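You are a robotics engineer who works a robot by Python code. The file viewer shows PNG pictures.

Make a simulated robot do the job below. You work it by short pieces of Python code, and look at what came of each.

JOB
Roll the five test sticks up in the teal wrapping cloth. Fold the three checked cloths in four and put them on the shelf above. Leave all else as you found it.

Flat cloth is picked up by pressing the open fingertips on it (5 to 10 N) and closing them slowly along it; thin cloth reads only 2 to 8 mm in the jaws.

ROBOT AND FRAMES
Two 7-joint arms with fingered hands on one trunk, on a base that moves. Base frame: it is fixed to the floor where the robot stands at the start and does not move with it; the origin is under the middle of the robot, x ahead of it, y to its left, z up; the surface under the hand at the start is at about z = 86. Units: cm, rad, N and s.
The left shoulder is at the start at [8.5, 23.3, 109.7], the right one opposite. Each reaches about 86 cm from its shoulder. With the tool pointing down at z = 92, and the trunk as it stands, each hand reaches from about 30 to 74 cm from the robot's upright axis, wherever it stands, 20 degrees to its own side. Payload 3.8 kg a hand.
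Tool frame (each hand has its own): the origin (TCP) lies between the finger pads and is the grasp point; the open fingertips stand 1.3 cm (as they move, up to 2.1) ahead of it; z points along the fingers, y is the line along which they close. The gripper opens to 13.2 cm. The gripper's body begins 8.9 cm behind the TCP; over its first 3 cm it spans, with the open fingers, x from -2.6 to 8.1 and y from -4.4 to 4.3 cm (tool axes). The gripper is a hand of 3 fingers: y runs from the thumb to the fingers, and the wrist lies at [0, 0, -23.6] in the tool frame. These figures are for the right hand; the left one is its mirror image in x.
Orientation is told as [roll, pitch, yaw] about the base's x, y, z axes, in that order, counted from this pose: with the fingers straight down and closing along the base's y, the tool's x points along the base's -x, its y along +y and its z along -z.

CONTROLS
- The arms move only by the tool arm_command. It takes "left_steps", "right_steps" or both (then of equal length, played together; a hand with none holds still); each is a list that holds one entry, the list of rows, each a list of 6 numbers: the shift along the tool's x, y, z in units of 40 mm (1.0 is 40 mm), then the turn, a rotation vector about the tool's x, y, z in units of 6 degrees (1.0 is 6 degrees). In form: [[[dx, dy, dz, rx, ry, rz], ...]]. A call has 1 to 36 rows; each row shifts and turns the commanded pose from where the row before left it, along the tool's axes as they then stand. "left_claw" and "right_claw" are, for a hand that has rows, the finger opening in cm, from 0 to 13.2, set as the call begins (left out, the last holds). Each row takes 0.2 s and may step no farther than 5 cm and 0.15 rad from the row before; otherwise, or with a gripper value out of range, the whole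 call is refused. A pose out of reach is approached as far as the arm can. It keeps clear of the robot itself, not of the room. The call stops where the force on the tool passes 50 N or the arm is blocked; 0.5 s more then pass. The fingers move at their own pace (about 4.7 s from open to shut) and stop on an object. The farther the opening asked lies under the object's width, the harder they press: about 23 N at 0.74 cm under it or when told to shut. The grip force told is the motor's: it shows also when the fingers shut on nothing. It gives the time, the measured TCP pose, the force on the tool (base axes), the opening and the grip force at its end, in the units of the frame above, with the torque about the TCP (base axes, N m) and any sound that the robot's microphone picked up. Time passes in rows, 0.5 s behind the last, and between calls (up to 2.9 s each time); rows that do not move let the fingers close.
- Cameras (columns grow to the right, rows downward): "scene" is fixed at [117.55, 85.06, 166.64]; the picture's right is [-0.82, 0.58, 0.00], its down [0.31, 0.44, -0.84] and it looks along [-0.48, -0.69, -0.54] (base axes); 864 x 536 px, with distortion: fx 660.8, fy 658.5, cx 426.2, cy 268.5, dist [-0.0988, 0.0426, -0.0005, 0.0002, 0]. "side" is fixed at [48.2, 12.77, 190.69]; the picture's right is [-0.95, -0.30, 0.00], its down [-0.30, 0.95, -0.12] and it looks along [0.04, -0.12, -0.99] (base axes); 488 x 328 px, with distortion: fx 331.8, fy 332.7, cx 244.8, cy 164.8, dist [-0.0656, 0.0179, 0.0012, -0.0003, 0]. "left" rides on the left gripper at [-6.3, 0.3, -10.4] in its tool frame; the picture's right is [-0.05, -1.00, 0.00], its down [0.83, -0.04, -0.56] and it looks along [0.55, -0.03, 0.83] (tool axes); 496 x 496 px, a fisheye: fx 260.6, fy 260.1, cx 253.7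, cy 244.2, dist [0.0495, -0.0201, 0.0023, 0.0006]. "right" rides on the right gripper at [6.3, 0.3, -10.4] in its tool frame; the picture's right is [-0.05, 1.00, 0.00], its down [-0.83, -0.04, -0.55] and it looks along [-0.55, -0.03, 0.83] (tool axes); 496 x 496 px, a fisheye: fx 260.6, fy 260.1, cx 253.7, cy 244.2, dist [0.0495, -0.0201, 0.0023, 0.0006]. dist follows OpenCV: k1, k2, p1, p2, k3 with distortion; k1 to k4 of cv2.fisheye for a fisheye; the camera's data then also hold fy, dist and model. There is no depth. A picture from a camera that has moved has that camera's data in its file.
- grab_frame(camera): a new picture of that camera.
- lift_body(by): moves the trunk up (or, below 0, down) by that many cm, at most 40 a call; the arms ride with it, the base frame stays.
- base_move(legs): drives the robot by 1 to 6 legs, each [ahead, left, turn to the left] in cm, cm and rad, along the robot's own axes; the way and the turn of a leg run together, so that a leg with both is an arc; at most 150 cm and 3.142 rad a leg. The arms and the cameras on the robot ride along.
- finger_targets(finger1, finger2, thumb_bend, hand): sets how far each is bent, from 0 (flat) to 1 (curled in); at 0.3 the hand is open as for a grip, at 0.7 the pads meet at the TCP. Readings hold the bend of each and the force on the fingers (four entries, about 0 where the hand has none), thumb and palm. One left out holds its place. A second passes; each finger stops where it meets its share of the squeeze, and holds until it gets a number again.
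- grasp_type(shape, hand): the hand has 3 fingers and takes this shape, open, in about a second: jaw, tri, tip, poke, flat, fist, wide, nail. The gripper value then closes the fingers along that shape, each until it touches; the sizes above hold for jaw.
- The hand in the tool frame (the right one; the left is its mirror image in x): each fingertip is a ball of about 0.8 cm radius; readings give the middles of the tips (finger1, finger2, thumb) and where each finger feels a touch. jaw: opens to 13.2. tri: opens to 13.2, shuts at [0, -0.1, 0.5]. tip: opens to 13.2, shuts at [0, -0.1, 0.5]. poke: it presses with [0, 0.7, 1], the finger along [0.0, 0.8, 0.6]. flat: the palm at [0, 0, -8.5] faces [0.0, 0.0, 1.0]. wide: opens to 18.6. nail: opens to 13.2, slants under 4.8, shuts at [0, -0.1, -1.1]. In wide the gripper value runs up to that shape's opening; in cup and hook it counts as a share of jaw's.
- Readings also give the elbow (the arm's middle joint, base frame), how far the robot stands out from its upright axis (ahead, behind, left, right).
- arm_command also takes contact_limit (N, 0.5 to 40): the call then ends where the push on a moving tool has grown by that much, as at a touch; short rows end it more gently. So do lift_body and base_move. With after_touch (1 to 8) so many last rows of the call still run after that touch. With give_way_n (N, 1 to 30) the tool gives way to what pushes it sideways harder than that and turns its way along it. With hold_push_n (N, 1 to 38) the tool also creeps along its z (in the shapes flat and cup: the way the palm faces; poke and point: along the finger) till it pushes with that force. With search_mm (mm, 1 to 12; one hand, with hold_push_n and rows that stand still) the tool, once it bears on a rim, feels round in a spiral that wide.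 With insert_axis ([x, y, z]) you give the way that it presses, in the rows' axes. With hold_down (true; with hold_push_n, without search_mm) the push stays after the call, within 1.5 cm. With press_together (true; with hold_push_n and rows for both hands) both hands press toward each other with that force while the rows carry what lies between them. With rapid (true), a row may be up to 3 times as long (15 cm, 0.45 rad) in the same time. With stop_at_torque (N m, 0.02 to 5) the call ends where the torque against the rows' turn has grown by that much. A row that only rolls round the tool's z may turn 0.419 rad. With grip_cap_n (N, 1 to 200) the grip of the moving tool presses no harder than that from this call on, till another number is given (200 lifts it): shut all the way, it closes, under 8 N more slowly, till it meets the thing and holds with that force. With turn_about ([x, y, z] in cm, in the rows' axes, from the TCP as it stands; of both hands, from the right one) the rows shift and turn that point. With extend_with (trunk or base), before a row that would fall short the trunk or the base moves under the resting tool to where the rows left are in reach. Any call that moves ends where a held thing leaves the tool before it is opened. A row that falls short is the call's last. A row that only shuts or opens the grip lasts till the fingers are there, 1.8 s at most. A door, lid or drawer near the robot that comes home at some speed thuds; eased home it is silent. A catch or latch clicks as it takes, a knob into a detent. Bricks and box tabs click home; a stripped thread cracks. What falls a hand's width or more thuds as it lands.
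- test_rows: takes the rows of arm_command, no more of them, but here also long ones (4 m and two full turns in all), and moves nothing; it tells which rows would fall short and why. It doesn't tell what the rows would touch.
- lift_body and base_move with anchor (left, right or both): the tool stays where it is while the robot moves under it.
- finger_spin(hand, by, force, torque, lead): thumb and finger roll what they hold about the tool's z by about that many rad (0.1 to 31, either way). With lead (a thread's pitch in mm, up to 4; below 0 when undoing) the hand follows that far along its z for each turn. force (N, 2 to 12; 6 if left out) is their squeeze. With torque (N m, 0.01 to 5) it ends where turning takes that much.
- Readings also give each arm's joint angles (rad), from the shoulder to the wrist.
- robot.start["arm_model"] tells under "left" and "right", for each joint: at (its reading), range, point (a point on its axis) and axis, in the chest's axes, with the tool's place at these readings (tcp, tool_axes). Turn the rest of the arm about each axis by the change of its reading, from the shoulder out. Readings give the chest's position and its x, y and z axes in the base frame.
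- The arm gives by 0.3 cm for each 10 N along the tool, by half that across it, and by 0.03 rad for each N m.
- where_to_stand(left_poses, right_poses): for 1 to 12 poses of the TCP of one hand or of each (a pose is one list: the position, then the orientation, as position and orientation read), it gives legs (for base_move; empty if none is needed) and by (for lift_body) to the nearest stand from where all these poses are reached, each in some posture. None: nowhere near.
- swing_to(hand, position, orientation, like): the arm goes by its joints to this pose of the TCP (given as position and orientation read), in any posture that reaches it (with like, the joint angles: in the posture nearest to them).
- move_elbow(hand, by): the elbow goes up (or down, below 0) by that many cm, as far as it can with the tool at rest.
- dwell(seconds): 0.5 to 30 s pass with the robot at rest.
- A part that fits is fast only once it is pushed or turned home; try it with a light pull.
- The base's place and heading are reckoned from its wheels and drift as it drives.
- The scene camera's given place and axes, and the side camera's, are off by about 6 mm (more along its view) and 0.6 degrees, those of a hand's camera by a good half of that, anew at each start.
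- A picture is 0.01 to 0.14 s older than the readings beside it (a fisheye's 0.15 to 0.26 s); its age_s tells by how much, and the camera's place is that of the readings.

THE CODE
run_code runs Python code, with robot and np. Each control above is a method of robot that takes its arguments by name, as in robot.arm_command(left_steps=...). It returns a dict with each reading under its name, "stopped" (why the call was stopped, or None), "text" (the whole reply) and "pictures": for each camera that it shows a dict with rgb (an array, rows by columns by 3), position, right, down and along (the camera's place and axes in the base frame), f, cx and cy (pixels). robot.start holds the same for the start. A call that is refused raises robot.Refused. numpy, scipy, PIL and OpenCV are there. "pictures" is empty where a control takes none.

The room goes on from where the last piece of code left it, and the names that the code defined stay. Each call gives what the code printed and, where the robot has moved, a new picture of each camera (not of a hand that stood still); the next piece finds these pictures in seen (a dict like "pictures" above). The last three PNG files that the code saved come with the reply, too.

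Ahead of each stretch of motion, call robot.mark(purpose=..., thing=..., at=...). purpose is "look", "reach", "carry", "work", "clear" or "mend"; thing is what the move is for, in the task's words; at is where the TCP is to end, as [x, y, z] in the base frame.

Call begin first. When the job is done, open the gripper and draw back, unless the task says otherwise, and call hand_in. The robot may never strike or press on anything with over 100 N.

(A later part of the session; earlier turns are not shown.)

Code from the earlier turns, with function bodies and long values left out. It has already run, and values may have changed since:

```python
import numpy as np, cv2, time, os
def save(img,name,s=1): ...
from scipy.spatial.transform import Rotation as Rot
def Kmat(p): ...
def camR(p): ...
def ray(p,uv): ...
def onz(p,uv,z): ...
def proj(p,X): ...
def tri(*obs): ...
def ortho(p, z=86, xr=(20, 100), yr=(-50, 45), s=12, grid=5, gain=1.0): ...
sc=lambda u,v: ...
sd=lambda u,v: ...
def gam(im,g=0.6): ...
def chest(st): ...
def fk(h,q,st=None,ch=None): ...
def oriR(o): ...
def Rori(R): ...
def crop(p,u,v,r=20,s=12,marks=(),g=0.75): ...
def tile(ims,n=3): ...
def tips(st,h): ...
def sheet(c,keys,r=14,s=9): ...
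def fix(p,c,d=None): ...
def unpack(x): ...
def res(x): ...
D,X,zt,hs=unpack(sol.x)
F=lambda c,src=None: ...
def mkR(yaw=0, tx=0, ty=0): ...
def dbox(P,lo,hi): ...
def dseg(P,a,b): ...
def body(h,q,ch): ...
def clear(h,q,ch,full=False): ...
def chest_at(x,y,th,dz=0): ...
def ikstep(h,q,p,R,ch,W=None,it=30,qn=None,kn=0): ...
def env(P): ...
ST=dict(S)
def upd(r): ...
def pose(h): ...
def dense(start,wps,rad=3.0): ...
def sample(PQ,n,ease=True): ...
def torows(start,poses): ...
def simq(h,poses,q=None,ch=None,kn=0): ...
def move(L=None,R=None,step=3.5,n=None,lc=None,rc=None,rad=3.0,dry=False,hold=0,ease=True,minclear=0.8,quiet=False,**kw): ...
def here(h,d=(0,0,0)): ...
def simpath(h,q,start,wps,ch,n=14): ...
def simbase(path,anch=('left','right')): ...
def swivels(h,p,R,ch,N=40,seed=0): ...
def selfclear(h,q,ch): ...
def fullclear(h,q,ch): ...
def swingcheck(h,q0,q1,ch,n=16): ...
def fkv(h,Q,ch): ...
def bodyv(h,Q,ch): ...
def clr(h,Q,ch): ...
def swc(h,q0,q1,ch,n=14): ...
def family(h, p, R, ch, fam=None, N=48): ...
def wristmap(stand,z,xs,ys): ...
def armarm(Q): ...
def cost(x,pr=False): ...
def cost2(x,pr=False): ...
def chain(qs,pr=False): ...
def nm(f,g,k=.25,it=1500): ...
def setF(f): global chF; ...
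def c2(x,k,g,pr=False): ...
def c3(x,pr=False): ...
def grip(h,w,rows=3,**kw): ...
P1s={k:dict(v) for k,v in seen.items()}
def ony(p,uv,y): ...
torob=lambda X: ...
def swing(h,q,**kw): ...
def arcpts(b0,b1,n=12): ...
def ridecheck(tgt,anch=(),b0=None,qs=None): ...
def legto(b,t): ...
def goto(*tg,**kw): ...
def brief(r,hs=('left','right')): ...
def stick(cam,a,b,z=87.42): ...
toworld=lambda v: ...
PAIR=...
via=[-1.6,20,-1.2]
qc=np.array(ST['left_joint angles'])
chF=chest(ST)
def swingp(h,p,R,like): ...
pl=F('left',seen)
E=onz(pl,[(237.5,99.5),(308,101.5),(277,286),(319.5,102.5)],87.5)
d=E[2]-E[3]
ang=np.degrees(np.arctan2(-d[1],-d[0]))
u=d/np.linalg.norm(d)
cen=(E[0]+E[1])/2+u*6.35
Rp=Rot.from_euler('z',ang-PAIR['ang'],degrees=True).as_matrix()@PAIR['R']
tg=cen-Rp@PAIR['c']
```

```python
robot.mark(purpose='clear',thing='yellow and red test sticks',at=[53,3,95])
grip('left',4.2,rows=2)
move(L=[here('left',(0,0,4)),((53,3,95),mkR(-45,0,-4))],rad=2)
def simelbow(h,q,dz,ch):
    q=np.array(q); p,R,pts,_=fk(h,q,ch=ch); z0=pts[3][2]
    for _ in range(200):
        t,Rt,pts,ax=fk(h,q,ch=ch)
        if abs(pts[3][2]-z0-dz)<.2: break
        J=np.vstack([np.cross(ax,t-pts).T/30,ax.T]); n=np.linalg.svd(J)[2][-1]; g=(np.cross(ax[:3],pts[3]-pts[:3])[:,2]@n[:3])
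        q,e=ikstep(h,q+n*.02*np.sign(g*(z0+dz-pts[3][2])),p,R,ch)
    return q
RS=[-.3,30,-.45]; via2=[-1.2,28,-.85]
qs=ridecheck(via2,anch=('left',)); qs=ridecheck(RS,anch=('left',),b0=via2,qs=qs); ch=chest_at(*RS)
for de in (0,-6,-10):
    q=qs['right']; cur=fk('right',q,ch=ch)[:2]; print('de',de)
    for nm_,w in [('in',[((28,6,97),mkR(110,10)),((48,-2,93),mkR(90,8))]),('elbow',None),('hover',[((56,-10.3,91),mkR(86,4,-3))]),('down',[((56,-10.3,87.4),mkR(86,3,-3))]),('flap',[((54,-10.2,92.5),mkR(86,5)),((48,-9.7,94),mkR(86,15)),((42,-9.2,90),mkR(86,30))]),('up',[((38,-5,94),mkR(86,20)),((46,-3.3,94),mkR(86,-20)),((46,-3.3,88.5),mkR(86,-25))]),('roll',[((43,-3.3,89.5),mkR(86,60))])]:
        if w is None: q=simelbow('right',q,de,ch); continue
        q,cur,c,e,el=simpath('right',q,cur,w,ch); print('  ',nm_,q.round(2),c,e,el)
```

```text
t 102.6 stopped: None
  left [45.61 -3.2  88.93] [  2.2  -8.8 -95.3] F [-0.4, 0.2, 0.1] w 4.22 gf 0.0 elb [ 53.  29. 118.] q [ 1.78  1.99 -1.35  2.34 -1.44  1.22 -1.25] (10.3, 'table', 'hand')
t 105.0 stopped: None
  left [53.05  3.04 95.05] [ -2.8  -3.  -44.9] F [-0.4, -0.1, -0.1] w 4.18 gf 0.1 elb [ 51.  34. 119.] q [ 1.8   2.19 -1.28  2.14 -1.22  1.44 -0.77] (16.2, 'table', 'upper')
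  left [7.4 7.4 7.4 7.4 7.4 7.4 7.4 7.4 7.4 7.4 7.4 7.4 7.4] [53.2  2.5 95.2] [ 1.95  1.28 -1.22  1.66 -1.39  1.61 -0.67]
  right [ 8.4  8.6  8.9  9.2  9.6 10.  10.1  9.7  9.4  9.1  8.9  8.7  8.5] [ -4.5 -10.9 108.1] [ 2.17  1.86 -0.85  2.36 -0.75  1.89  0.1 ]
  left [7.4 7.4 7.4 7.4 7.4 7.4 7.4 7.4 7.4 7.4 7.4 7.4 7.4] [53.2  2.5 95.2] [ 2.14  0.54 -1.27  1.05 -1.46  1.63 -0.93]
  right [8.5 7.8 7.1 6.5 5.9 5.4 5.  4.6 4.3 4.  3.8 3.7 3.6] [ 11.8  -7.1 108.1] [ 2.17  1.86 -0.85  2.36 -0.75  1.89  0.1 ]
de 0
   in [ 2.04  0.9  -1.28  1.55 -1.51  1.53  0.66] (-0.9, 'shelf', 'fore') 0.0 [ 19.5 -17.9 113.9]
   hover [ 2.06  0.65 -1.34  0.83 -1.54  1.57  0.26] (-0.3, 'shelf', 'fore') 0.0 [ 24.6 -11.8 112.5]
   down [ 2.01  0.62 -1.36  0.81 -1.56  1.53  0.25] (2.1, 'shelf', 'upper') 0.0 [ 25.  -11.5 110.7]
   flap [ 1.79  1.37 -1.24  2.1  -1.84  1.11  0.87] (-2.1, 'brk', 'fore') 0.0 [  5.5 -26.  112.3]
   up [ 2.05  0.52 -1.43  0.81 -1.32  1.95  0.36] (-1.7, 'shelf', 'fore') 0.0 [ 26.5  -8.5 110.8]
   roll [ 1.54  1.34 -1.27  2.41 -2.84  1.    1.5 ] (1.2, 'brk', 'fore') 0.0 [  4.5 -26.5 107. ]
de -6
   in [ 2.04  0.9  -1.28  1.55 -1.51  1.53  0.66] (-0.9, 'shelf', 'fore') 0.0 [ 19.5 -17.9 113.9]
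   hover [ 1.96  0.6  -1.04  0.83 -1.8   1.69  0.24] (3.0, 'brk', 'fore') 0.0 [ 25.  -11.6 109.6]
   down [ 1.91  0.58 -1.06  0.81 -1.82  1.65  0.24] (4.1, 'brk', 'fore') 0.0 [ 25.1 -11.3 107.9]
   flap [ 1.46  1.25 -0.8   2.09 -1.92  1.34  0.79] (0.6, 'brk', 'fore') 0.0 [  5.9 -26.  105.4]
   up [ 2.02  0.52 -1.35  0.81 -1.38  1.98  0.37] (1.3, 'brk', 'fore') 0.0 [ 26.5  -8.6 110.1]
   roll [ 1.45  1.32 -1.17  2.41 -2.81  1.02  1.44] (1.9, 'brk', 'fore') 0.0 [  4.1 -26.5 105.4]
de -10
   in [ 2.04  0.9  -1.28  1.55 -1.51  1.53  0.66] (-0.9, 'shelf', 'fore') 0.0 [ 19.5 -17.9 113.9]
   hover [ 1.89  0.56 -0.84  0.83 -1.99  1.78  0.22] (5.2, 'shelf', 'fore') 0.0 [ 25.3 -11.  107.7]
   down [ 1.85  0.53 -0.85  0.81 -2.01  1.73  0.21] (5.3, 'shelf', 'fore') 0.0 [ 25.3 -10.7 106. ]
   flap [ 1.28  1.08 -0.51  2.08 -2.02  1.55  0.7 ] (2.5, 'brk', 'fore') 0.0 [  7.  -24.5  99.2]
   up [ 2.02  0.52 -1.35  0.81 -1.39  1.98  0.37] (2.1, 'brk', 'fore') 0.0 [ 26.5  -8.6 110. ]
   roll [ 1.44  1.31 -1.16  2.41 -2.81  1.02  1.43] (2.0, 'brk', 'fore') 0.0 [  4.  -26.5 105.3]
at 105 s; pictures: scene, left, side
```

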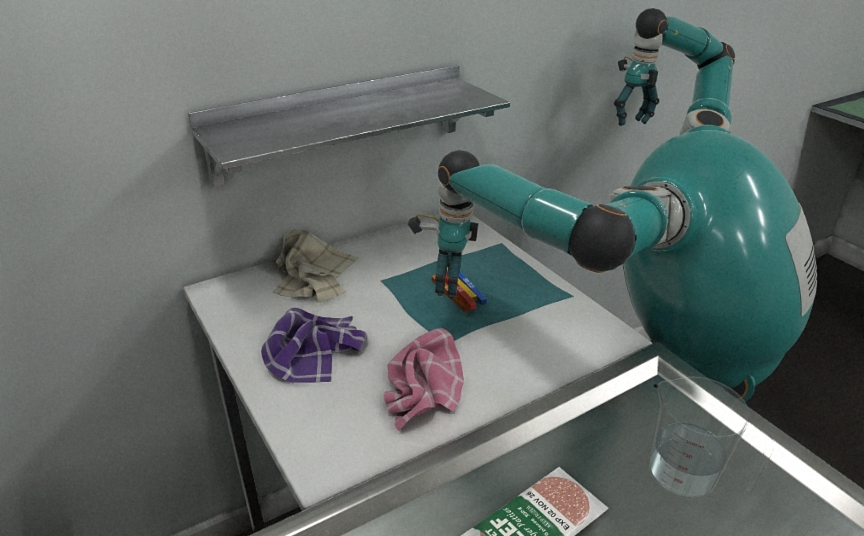

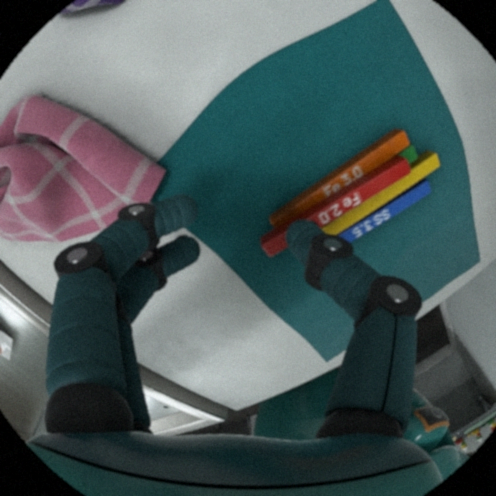

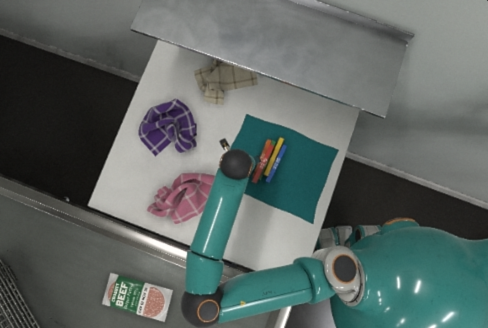

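```python
RS=[.4,32,-.45]; via2=[-1.2,29,-.85]
qs=ridecheck(via2,anch=('left',)); qs=ridecheck(RS,anch=('left',),b0=via2,qs=qs); ch=chF=chest_at(*RS); qr=qs['right']
flapR=[((54,-10.1,91.5),mkR(85,3,-4)),((49,-9.7,93),mkR(85,8,-4)),((42.3,-9.1,89.7),mkR(85,15,-4))]
for tp,Rt in [((56,-10.3,90.5),mkR(85,3,-5)),((46,-8,94),mkR(88,15,-5)),((32,-3,95),mkR(95,25,-5))]:
    qf=family('right',tp,Rt,ch,'nat')[1]
    for dz in (0,-4,-8):
        q=simelbow('right',qf,dz,ch); el0=fk('right',q,ch=ch)[2][3].round(0); v=np.round(swc('right',qr,q,ch,24),1); o=[]
        cur=(np.array(tp,float),Rt); q2=q
        for w in ([((56.01,-10.3,90.5),mkR(85,3,-5))],[((56,-10.3,87.4),mkR(85,1,-5))],flapR):
            q2,cur,c,e,el=simpath('right',q2,cur,w,ch); o.append((c[0],e,el[2],q2[5].round(2)))
        print(tp,q.round(2),el0,v,np.array(o).tolist())
```

```text
left [7.4 7.4 7.4 7.4 7.4 7.4 7.4 7.4 7.4 7.4 7.4 7.4 7.4] [53.2  2.5 95.2] [ 1.96  1.25 -1.22  1.63 -1.4   1.61 -0.67]
  right [ 8.4  8.7  9.1  9.5  9.9 10.4 10.6 10.3 10.1  9.9  9.7  9.6  9.5] [ -4.5  -9.9 108.1] [ 2.17  1.86 -0.85  2.36 -0.75  1.89  0.1 ]
  left [7.4 7.4 7.4 7.4 7.4 7.4 7.4 7.4 7.4 7.4 7.4 7.4 7.4] [53.2  2.5 95.2] [ 2.16  0.47 -1.27  0.96 -1.46  1.63 -0.94]
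  right [9.5 8.9 8.3 7.7 7.2 6.8 6.5 6.2 5.9 5.8 5.7 5.6 5.6] [ 12.5  -5.1 108.1] [ 2.17  1.86 -0.85  2.36 -0.75  1.89  0.1 ]
(56, -10.3, 90.5) [ 1.99  0.64 -1.17  0.83 -1.72  1.65  0.25] [ 25. -10. 111.] [ 9.7  0.  -4.3 14.2] [[4.3, 0.0, 110.6, 1.65], [4.4, 0.0, 109.1, 1.63], [0.6, 0.0, 109.3, 1.5]]
(56, -10.3, 90.5) [ 1.86  0.55 -0.75  0.83 -2.11  1.82  0.19] [ 26.  -9. 107.] [13.4  0.  -3.6 13.5] [[6.3, 0.0, 106.7, 1.82], [6.3, 0.0, 105.6, 1.79], [4.6, 0.0, 98.8, 1.88]]
(56, -10.3, 90.5) [ 1.76  0.35 -0.18  0.82 -2.71  1.98 -0.01] [ 27.  -5. 103.] [20.6  0.  -3.8 11.6] [[6.3, 0.0, 102.8, 1.98], [6.3, 0.0, 102.0, 1.94], [4.9, 0.0, 97.4, 1.94]]
(46, -8, 94) [ 1.83  1.08 -1.02  1.73 -1.72  1.61  0.63] [ 15. -21. 110.] [ 4.   0.  -2.8 17.1] [[0.8, 0.0, 110.3, 1.67], [4.6, 0.0, 108.9, 1.64], [0.9, 0.0, 108.7, 1.52]]
(46, -8, 94) [ 1.69  0.99 -0.79  1.72 -1.84  1.76  0.6 ] [ 16. -20. 106.] [ 4.7  0.  -2.4 17.2] [[2.5, 0.0, 108.6, 1.74], [5.9, 0.0, 107.3, 1.71], [2.8, 0.0, 104.2, 1.68]]
(46, -8, 94) [ 1.58  0.88 -0.59  1.72 -1.97  1.9   0.55] [ 17. -19. 103.] [ 5.5  0.  -2.1 17.2] [[4.2, 0.0, 107.0, 1.81], [6.3, 0.0, 105.9, 1.77], [4.5, 0.0, 99.8, 1.85]]
(32, -3, 95) [ 1.59  1.37 -0.72  2.44 -1.72  1.6   0.9 ] [  5. -25. 110.] [ 2.3  0.   3.8 16.8] [[2.6, 0.0, 109.4, 1.71], [5.2, 0.0, 108.1, 1.68], [1.8, 0.0, 106.4, 1.61]]
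(32, -3, 95) [ 1.45  1.26 -0.53  2.43 -1.75  1.74  0.88] [  6. -24. 106.] [ 2.3  0.   3.8 16.8] [[3.9, 0.0, 108.2, 1.75], [6.1, 0.0, 107.0, 1.72], [3.1, 0.0, 103.3, 1.72]]
(32, -3, 95) [ 1.36  1.13 -0.39  2.43 -1.8   1.89  0.84] [  8. -23. 102.] [ 2.4  0.   3.8 16.8] [[5.0, 0.0, 107.3, 1.79], [6.3, 0.0, 106.2, 1.76], [4.2, 0.0, 100.7, 1.81]]
at 105 s; pictures: none, as the robot has not moved
```

```python
robot.mark(purpose='reach',thing='teal wrapping cloth, far edge',at=[56,-10.3,87.4])
r=goto(via2,RS,anchor='left')
if r['stopped'] is None:
    chF=chest(ST); tp=(32,-3,95); Rt=mkR(95,25,-5)
    qf,e=ikstep('right',[1.40,1.19,-0.46,2.43,-1.78,1.82,0.86],np.array(tp,float),Rt,chF); v=swc('right',np.array(ST['right_joint angles']),qf,chF,24); print(qf,e,v,fk('right',qf,ST)[2][3])
    if v[2]>2.5 and e<.1: swingp('right',tp,Rt,qf)
```

```text
base [ 0.01  32.26  -0.452] chest [3.71, 30.51, 108.09]
t 112.0 stopped: None
  left [52.72  2.49 95.03] [ -2.7  -2.9 -45.4] F [0.0, 0.2, 0.2] w 4.18 gf 0.1 elb [ 45.  33. 114.] q [ 2.16  0.47 -1.26  0.96 -1.47  1.64 -0.94] (11.4, 'beak', 'upper')
  right [ 12.22  -4.91 107.97] [ -0.7   0.5 126.9] F [0.4, -0.3, -0.2] w 5.0 gf 0.2 elb [-10. -22. 120.] q [ 2.18  1.86 -0.85  2.36 -0.75  1.89  0.1 ] (5.9, 'wall', 'upper')
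[ 1.4    1.191 -0.457  2.42  -1.778  1.815  0.848] 1.5152962894187698e-06 (np.float64(2.333440727924469), np.float64(0.0), np.float64(4.0019706627679605), np.float64(16.718511003757563)) [  6.679 -23.485 103.932]
t 114.2 stopped: None
  right [32.02 -3.   94.98] [-24.5   6.9  93.4] F [-0.2, -0.1, 0.1] w 5.0 gf 0.1 elb [  7. -23. 104.] q [ 1.4   1.19 -0.46  2.42 -1.78  1.82  0.85] (5.5, 'wall', 'upper')
at 114 s; pictures: scene, right, left, side
```

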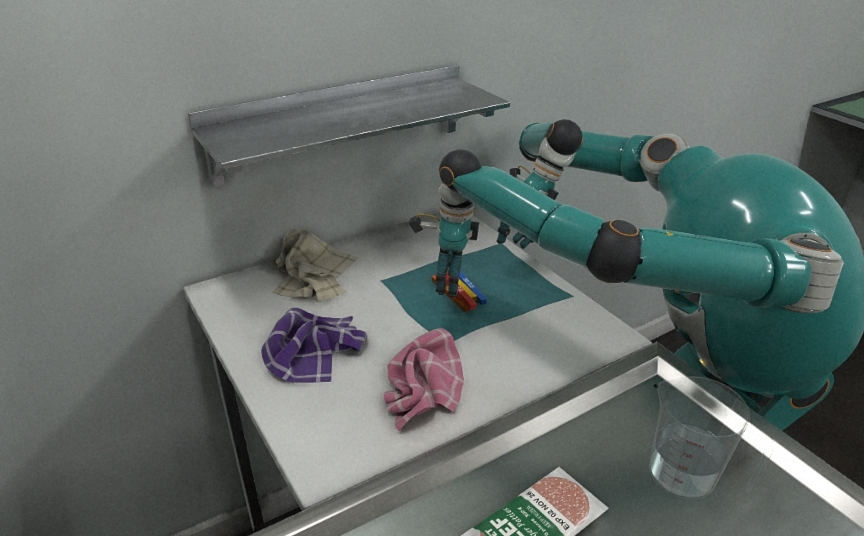

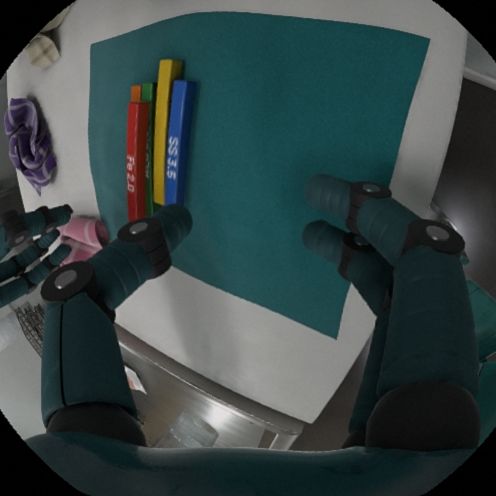

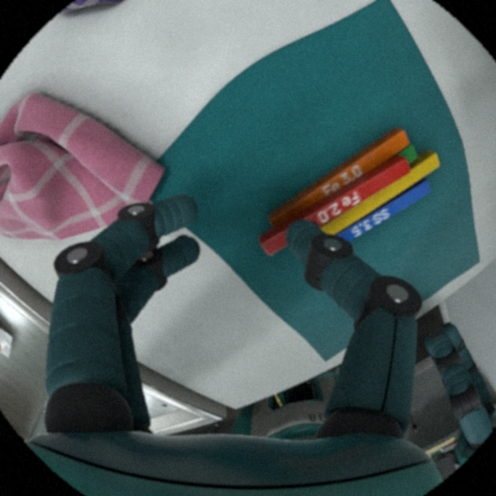

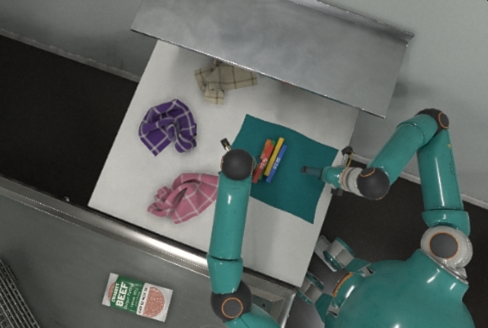

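```python
pr=F('right',seen); pl=F('left',seen)
print('tips R',proj(pr,tips(ST,'right')).round(1).tolist())
for k,uv in [('tealFR',(90.5,45)),('tealNR',(430,38.5)),('tealNL',(337.5,339)),('tabNL',(311,424))]: print('R',k,(onz(pr,uv,86.15)-X[k]).round(2))
for k,uv in [('tealNL',(326,361)),('tabNL',(231,409))]: print('L',k,(onz(pl,uv,86.15)-X[k]).round(2))
kp2=[fk(h,ST[h+'_joint angles'],ST)[2][5] for h in('left','right')]; ims=[]
for c in('scene','side'):
    pp=F(c,seen); ims+=[crop(pp,*proj(pp,v)[0],r=27,s=6,marks=proj(pp,kp2)) for v in kp2]
ims+=[crop(pr,*uv,r=27,s=6,marks=proj(pr,tips(ST,'right'))) for uv in proj(pr,tips(ST,'right'))]
save(tile(ims,4),'a.png')
save(np.hstack([ortho(F('side',P1s),86.15,(20,66),(-22,16),14),ortho(pr,86.15,(20,66),(-22,16),14,gain=1.4),ortho(pl,86.15,(20,66),(-22,16),14,gain=1.2)]),'b.png')
```

```text
tips R [[321.6, 191.9], [315.9, 238.5], [171.3, 224.3]]
R tealFR [-0.23  0.12 -0.04]
R tealNR [-0.38 -0.39 -0.04]
R tealNL [-0.51 -0.43 -0.02]
R tabNL [-0.25 -0.85  0.16]
L tealNL [ 0.   -0.08 -0.02]
L tabNL [ 1.13 -0.13  0.16]
at 114 s; pictures: a.png, b.png
```

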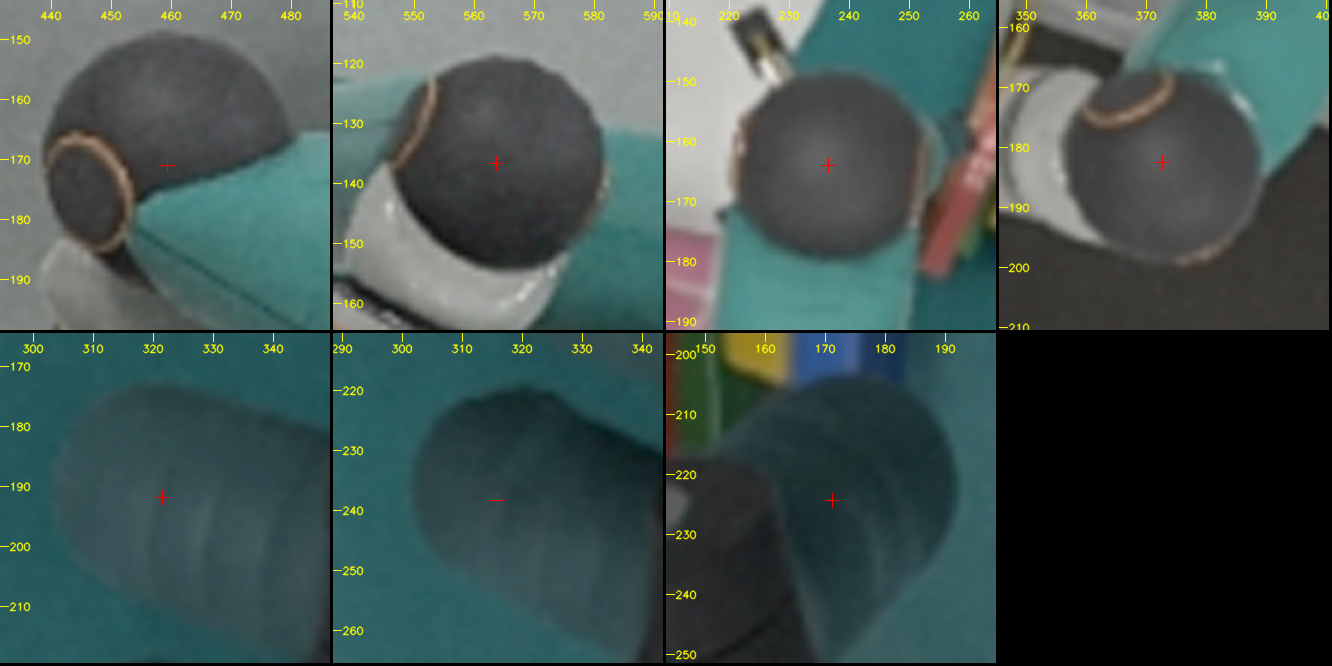

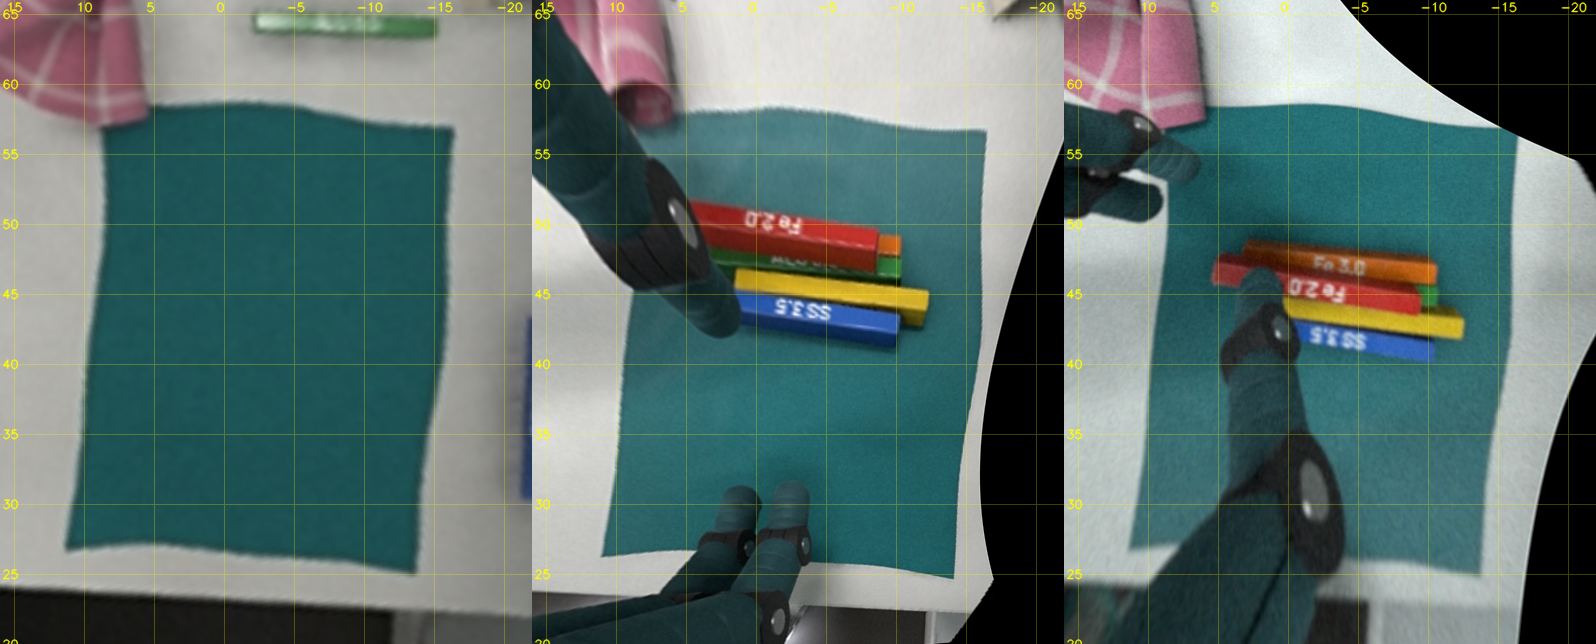

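```python
save(tile([crop(pr,162,110,r=55,s=6),crop(pl,390,175,r=55,s=6),crop(F('scene',seen),465,295,r=27,s=12),crop(F('side',seen),268,160,r=27,s=12)],2),'a.png')
```

```text
at 114 s; pictures: a.png
```

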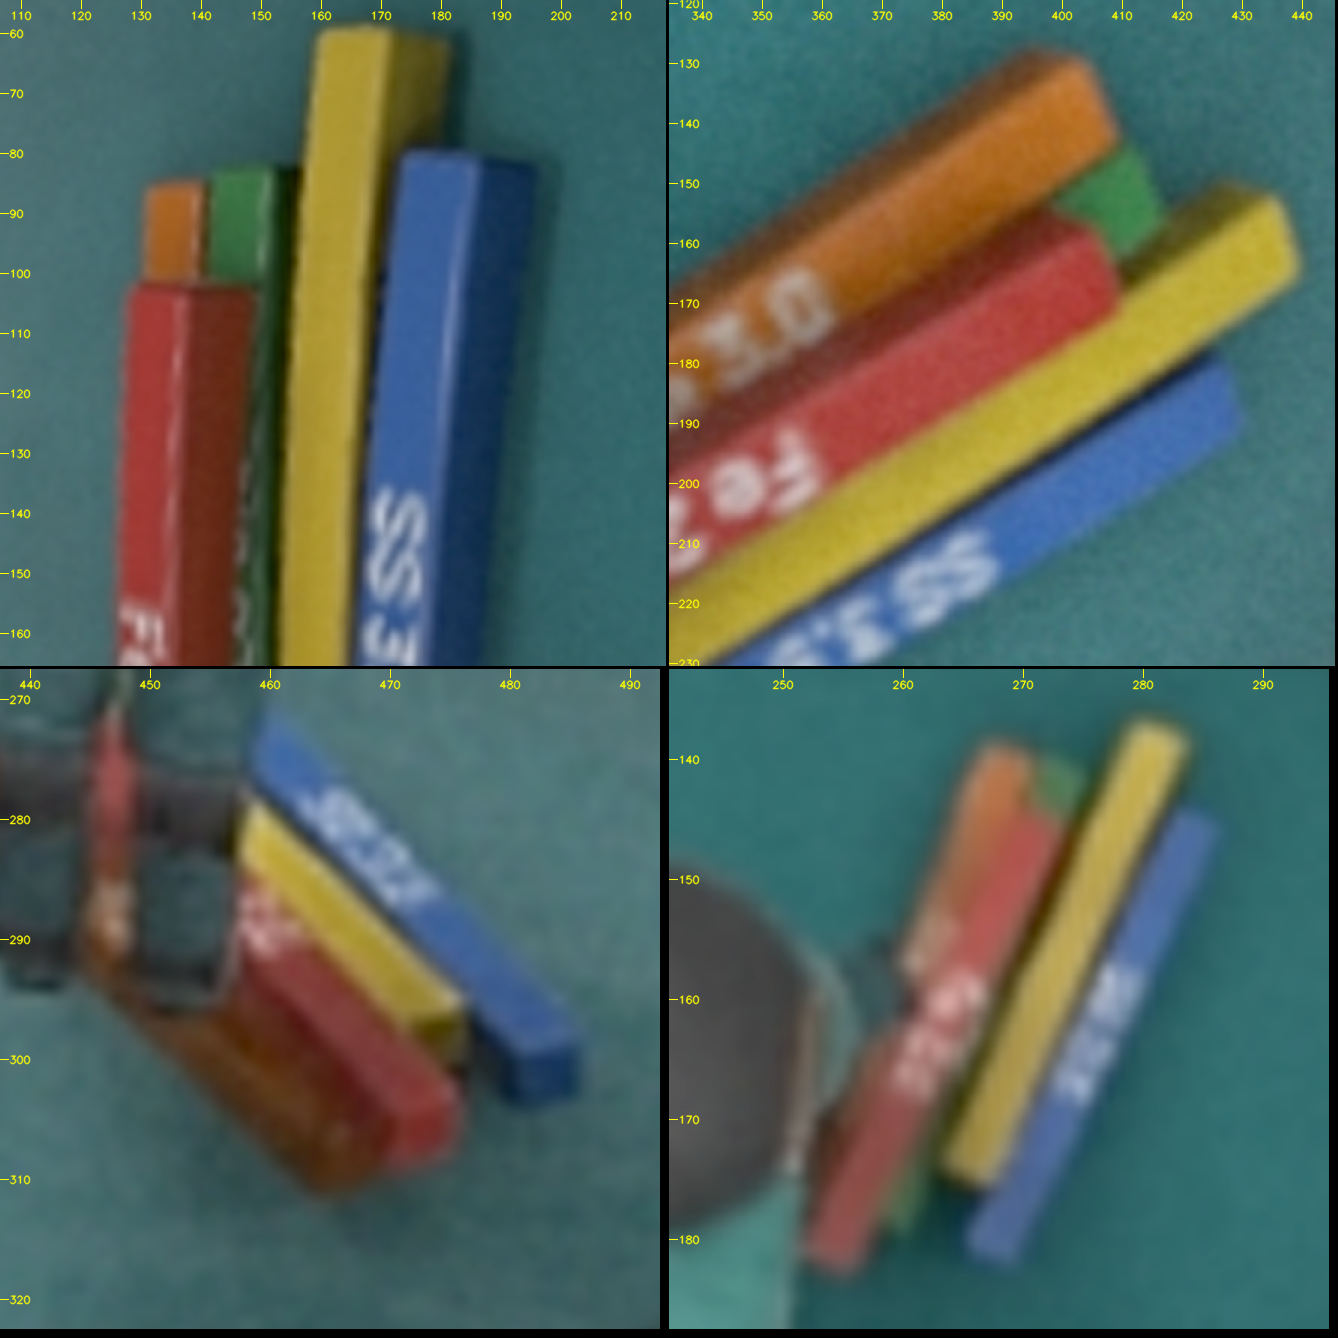

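```python
move(L=[((55.5,3.5,93.5),mkR(40,0,-5)),((56.7,2.6,89),mkR(87,0,-5))],R=[((46,-9.5,94),mkR(88,12,-5)),((53,-10.4,91.5),mkR(86,4,-5)),((55.3,-10.4,89),mkR(86,0,-5))],lc=2.5,rc=2.5,step=3.8)
```

```text
t 118.6 stopped: None
  left [56.7   2.57 88.91] [-0.4  4.8 87. ] F [-0.4, -0.3, -0.1] w 2.67 gf 0.0 elb [ 45.  32. 112.] q [ 2.09  0.43 -1.36  0.81 -1.46  1.51  1.23] (10.4, 'table', 'hand')
  right [ 55.23 -10.4   89.06] [-0.5  5.  86. ] F [0.1, -0.2, -0.3] w 2.53 gf 0.0 elb [ 26.  -9. 108.] q [ 1.92  0.57 -0.97  0.76 -1.92  1.75  0.17] (6.8, 'brk', 'fore')
at 119 s; pictures: scene, right, left, side
```

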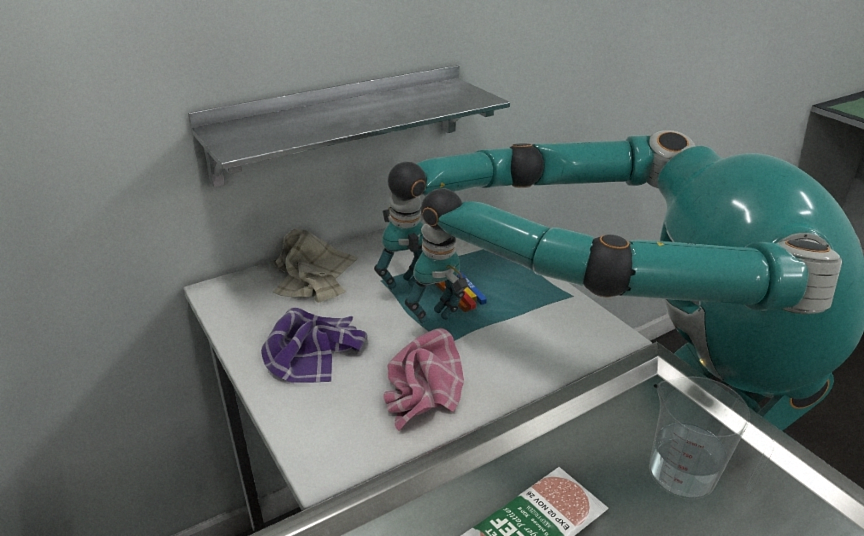

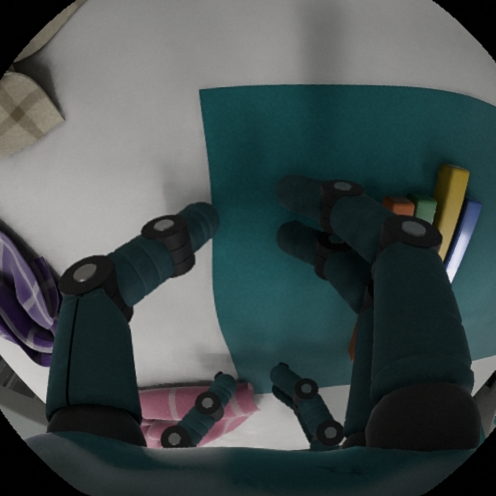

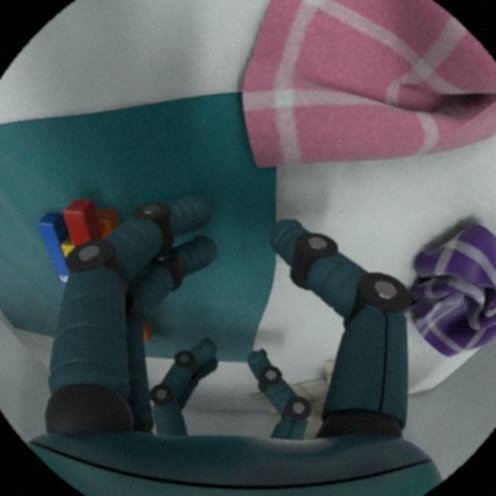

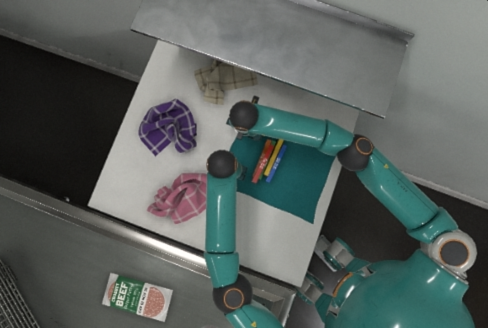

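```python
print('edge L',onz(F('left',seen),[(277,190),(276,230)],86.1)); print('edge R',onz(F('right',seen),[(211,190),(212.5,235)],86.1)); print(tips(ST,'left'),tips(ST,'right'))
def both(rows,lc=None,rc=None,hands=('left','right'),**kw):
    a={h+'_steps':[[[0.]*6]*rows] for h in hands}
    if lc is not None: a['left_claw']=lc
    if rc is not None: a['right_claw']=rc
    r=upd(robot.arm_command(**a,**kw)); brief(r,hands); return r
robot.mark(purpose='work',thing='teal wrapping cloth: pinch the far edge',at=[56.7,2.6,87.3])
move(L=[here('left',(0,0,-1.25))],R=[here('right',(0,0,-1.4))],n=2,ease=False)
r=both(5,hold_push_n=6)
print(r.get('left_touch'),r.get('right_touch'),ST['left_finger forces'],ST['right_finger forces'])
```

```text
edge L [[58.631  3.605 86.1  ]
 [58.704  0.938 86.1  ]]
edge R [[ 57.105 -11.288  86.1  ]
 [ 57.522  -8.651  86.1  ]]
[[54.716  3.792 88.22 ]
 [54.601  1.438 88.468]
 [58.948  2.431 88.556]] [[ 53.111 -11.524  88.66 ]
 [ 53.351  -9.095  88.448]
 [ 57.341 -10.65   88.697]]
t 119.6 stopped: None
  left [56.72  2.61 87.7 ] [-0.5  4.8 86.8] F [-0.1, -0.2, 0.2] w 2.67 gf 0.1 elb [ 45.  32. 111.] q [ 2.08  0.43 -1.37  0.82 -1.46  1.49  1.23] (9.2, 'table', 'hand')
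  right [ 55.27 -10.37  87.75] [-0.5  5.  86.1] F [0.4, -0.4, 1.5] w 2.55 gf 0.0 elb [ 25.  -9. 108.] q [ 1.9   0.57 -0.98  0.77 -1.92  1.73  0.18] (7.3, 'brk', 'fore')
t 121.1 stopped: None
  left [56.61  2.57 87.45] [-0.3  4.8 86.9] F [-1.8, 0.5, 7.5] w 2.55 gf 0.0 elb [ 45.  32. 111.] q [ 2.07  0.42 -1.37  0.81 -1.46  1.49  1.23] (8.9, 'table', 'hand')
  right [ 55.19 -10.38  87.65] [-0.4  4.9 86.1] F [-0.5, -0.4, 7.0] w 2.57 gf 0.0 elb [ 26.  -9. 107.] q [ 1.9   0.57 -0.98  0.76 -1.92  1.73  0.17] (7.4, 'brk', 'fore')
[[-1.59, 1.9, 1.5], None, None] [None, [-1.58, 1.85, 1.44], None] [3.8, 0.0, 0.0, 0.1, 0.1, 0.0] [0.1, 3.5, 0.0, 0.0, 0.0, 0.1]
at 121 s; pictures: scene, right, left, side
```

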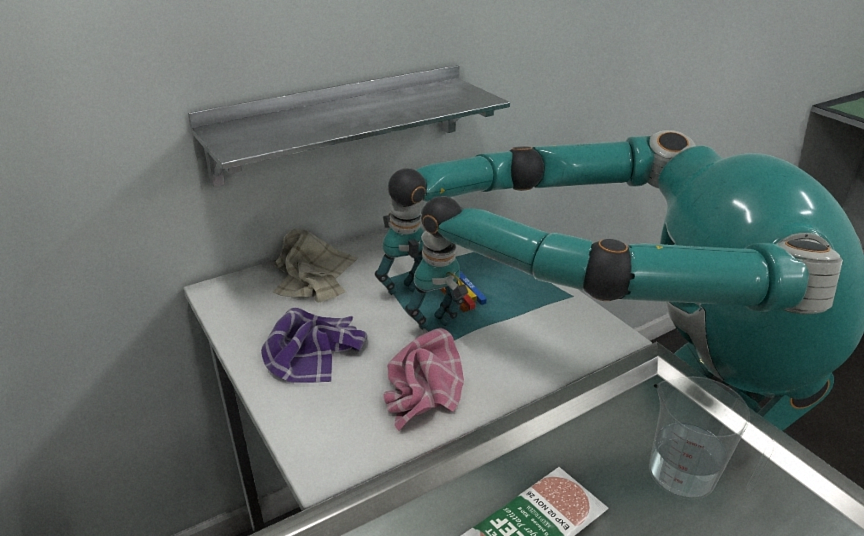

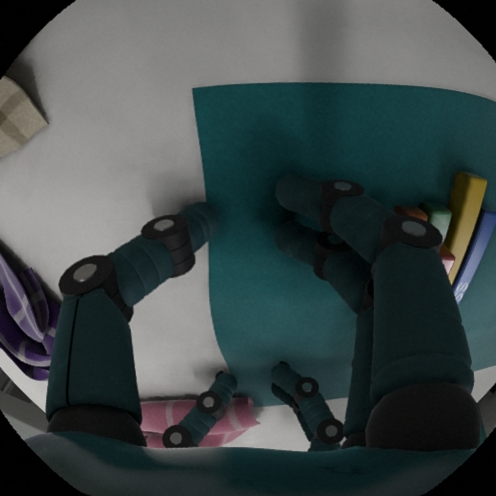

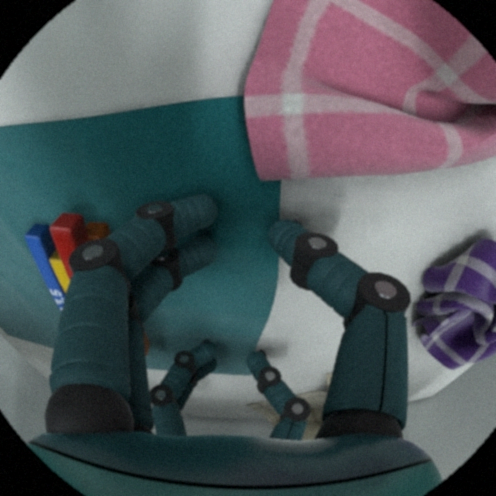

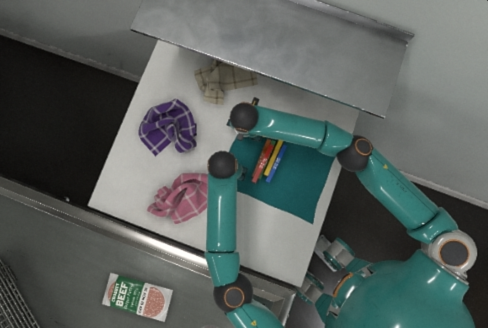

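```python
r=move(L=[(pose('left')[0],mkR(87,-3,-1))],R=[(pose('right')[0],mkR(86,-3,-1.5))],n=3,ease=False,hold=2,hold_push_n=7)
print(r.get('left_touch'),r.get('right_touch'),ST['left_finger forces'],ST['right_finger forces']); print(tips(ST,'left'),tips(ST,'right'))
```

```text
t 122.6 stopped: None
  left [56.76  2.49 87.42] [ 2.4  1.3 87.1] F [1.0, -0.6, 7.0] w 2.48 gf 0.0 elb [ 43.  29. 110.] q [ 2.09  0.3  -1.37  0.56 -1.44  1.58  1.1 ] (8.8, 'table', 'hand')
  right [ 55.32 -10.38  87.68] [ 2.7  1.9 86.1] F [0.9, -1.6, 7.0] w 2.48 gf 0.1 elb [ 27.  -6. 108.] q [ 1.95  0.49 -0.98  0.52 -1.89  1.74  0.04] (6.7, 'shelf', 'fore')
[None, None, [-0.52, -2.41, 1.43]] [None, None, [-0.5, -2.29, 1.42]] [0.0, 0.1, 0.1, 0.1, 7.4, 0.1] [0.0, 0.0, 0.0, 0.1, 6.8, 0.1]
[[54.655  3.809 86.983]
 [54.641  1.386 87.004]
 [58.79   2.435 86.893]] [[ 53.18  -11.48   87.327]
 [ 53.042  -9.     87.13 ]
 [ 57.409 -10.608  87.193]]
at 123 s; pictures: scene, right, left, side
```

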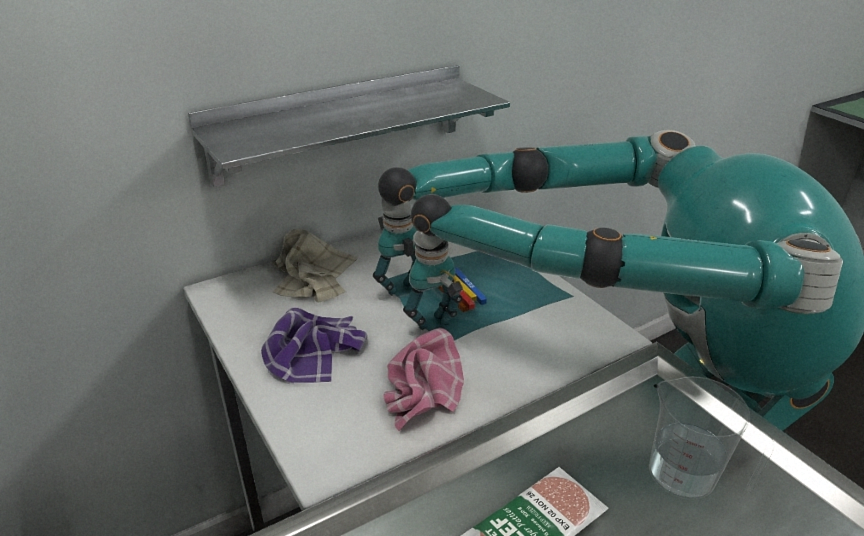

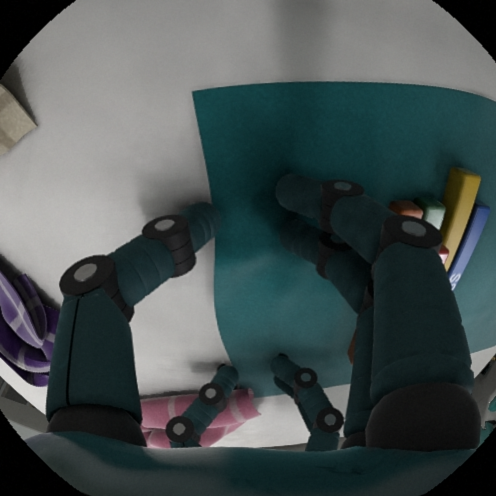

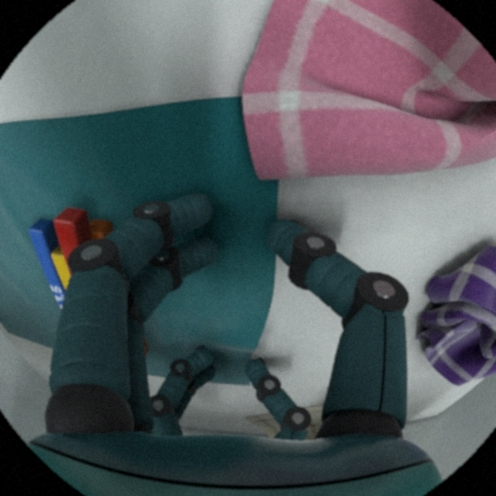

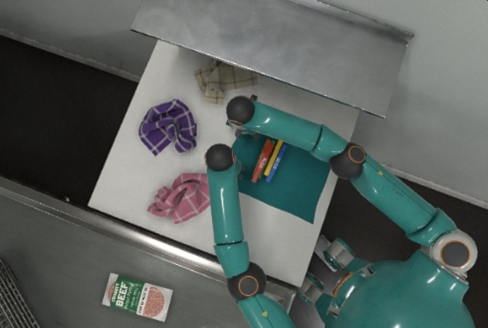

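```python
r=move(L=[(pose('left')[0],mkR(87,-1.2,-1))],R=[(pose('right')[0],mkR(86,-1.5,-1.5))],n=2,ease=False,hold=8,hold_push_n=7,lc=0,rc=0,grip_cap_n=25)
print(r.get('left_touch'),r.get('right_touch'),ST['left_finger forces'],ST['right_finger forces'],ST['left_fingertips'])
```

```text
t 125.0 stopped: None
  left [56.63  2.44 87.26] [ 1.5  1.2 87.1] F [-0.6, -2.0, 6.2] w 0.0 gf 23.3 elb [ 43.  29. 110.] q [ 2.09  0.32 -1.38  0.6  -1.44  1.56  1.13] (8.8, 'table', 'hand')
  right [ 55.27 -10.31  87.64] [ 1.5  1.5 85.8] F [-0.2, 1.8, 5.4] w 0.0 gf 22.9 elb [ 26.  -8. 108.] q [ 1.92  0.52 -0.97  0.61 -1.88  1.74  0.09] (6.7, 'shelf', 'fore')
None [None, None, [-0.52, -0.83, 1.36]] [0.0, 0.1, 0.1, 0.1, 0.1, 0.0] [0.1, 0.0, 0.0, 0.1, 1.0, 0.1] [[-1.19, -0.01, 0.41], [1.11, -0.03, 0.42], [0.03, 0.01, 0.22]]
at 125 s; pictures: scene, right, left, side
```

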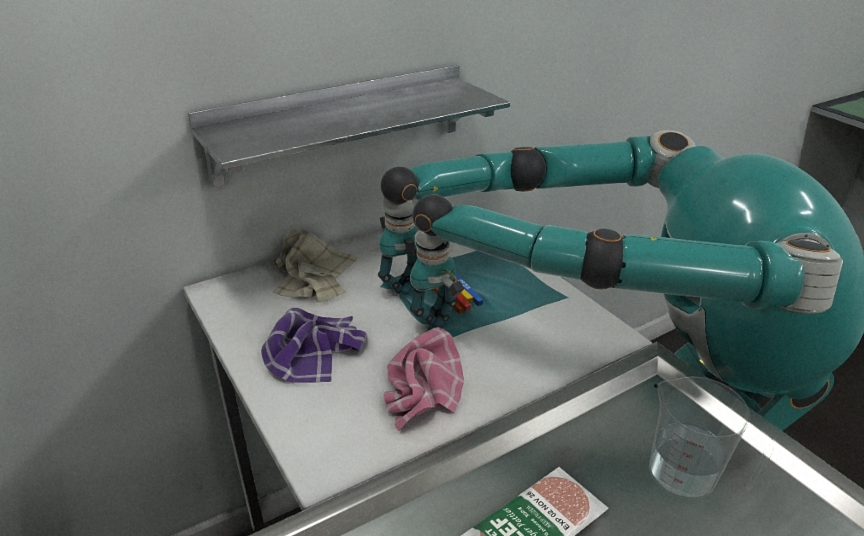

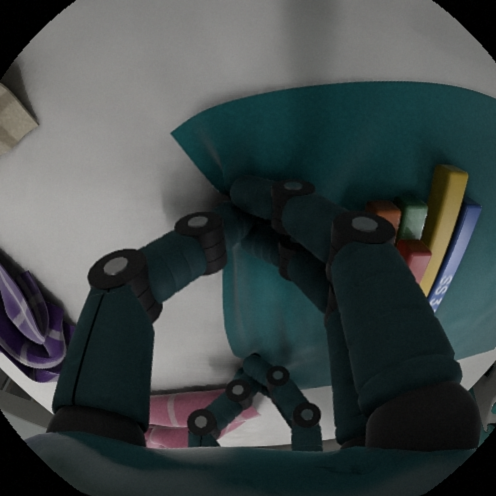

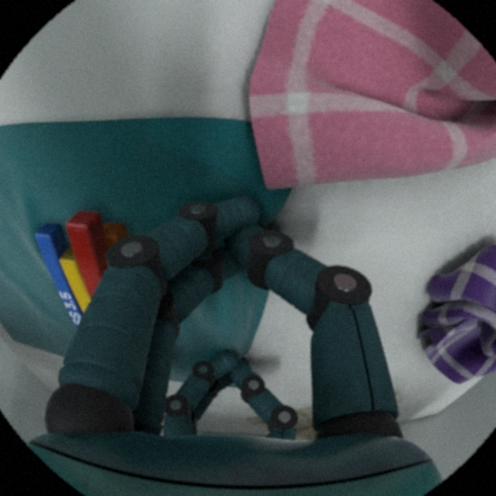

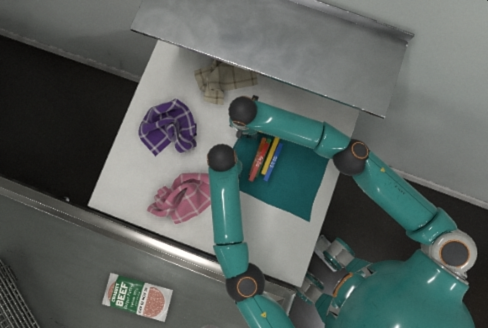

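```python
robot.mark(purpose='work',thing='teal wrapping cloth: fold the edge over the sticks',at=[41.7,3.9,89.3])
r=move(L=[((55.8,2.6,91),mkR(86,3,-3))],R=[((54.5,-10.2,91.2),mkR(85,3,-3))],n=4)
save(tile([crop(F('right',seen),240,230,r=80,s=4,g=.5),crop(F('left',seen),245,230,r=80,s=4,g=.5),crop(F('scene',seen),430,300,r=55,s=6,g=.6),crop(F('side',seen),255,150,r=40,s=8,g=.6)],2),'a.png')
```

```text
t 126.3 stopped: None
  left [55.88  2.69 90.7 ] [-3.   2.8 86. ] F [-0.4, -0.3, 0.3] w 0.0 gf 23.1 elb [ 45.  32. 113.] q [ 2.13  0.44 -1.38  0.87 -1.47  1.54  1.28] (11.1, 'beak', 'upper')
  right [ 54.51 -10.33  90.9 ] [-3.3  2.8 84.7] F [-0.3, 0.1, -0.5] w 0.0 gf 22.4 elb [ 24. -11. 108.] q [ 1.89  0.66 -0.94  0.91 -1.88  1.76  0.25] (5.0, 'brk', 'fore')
at 126 s; pictures: scene, right, left, side, a.png
```

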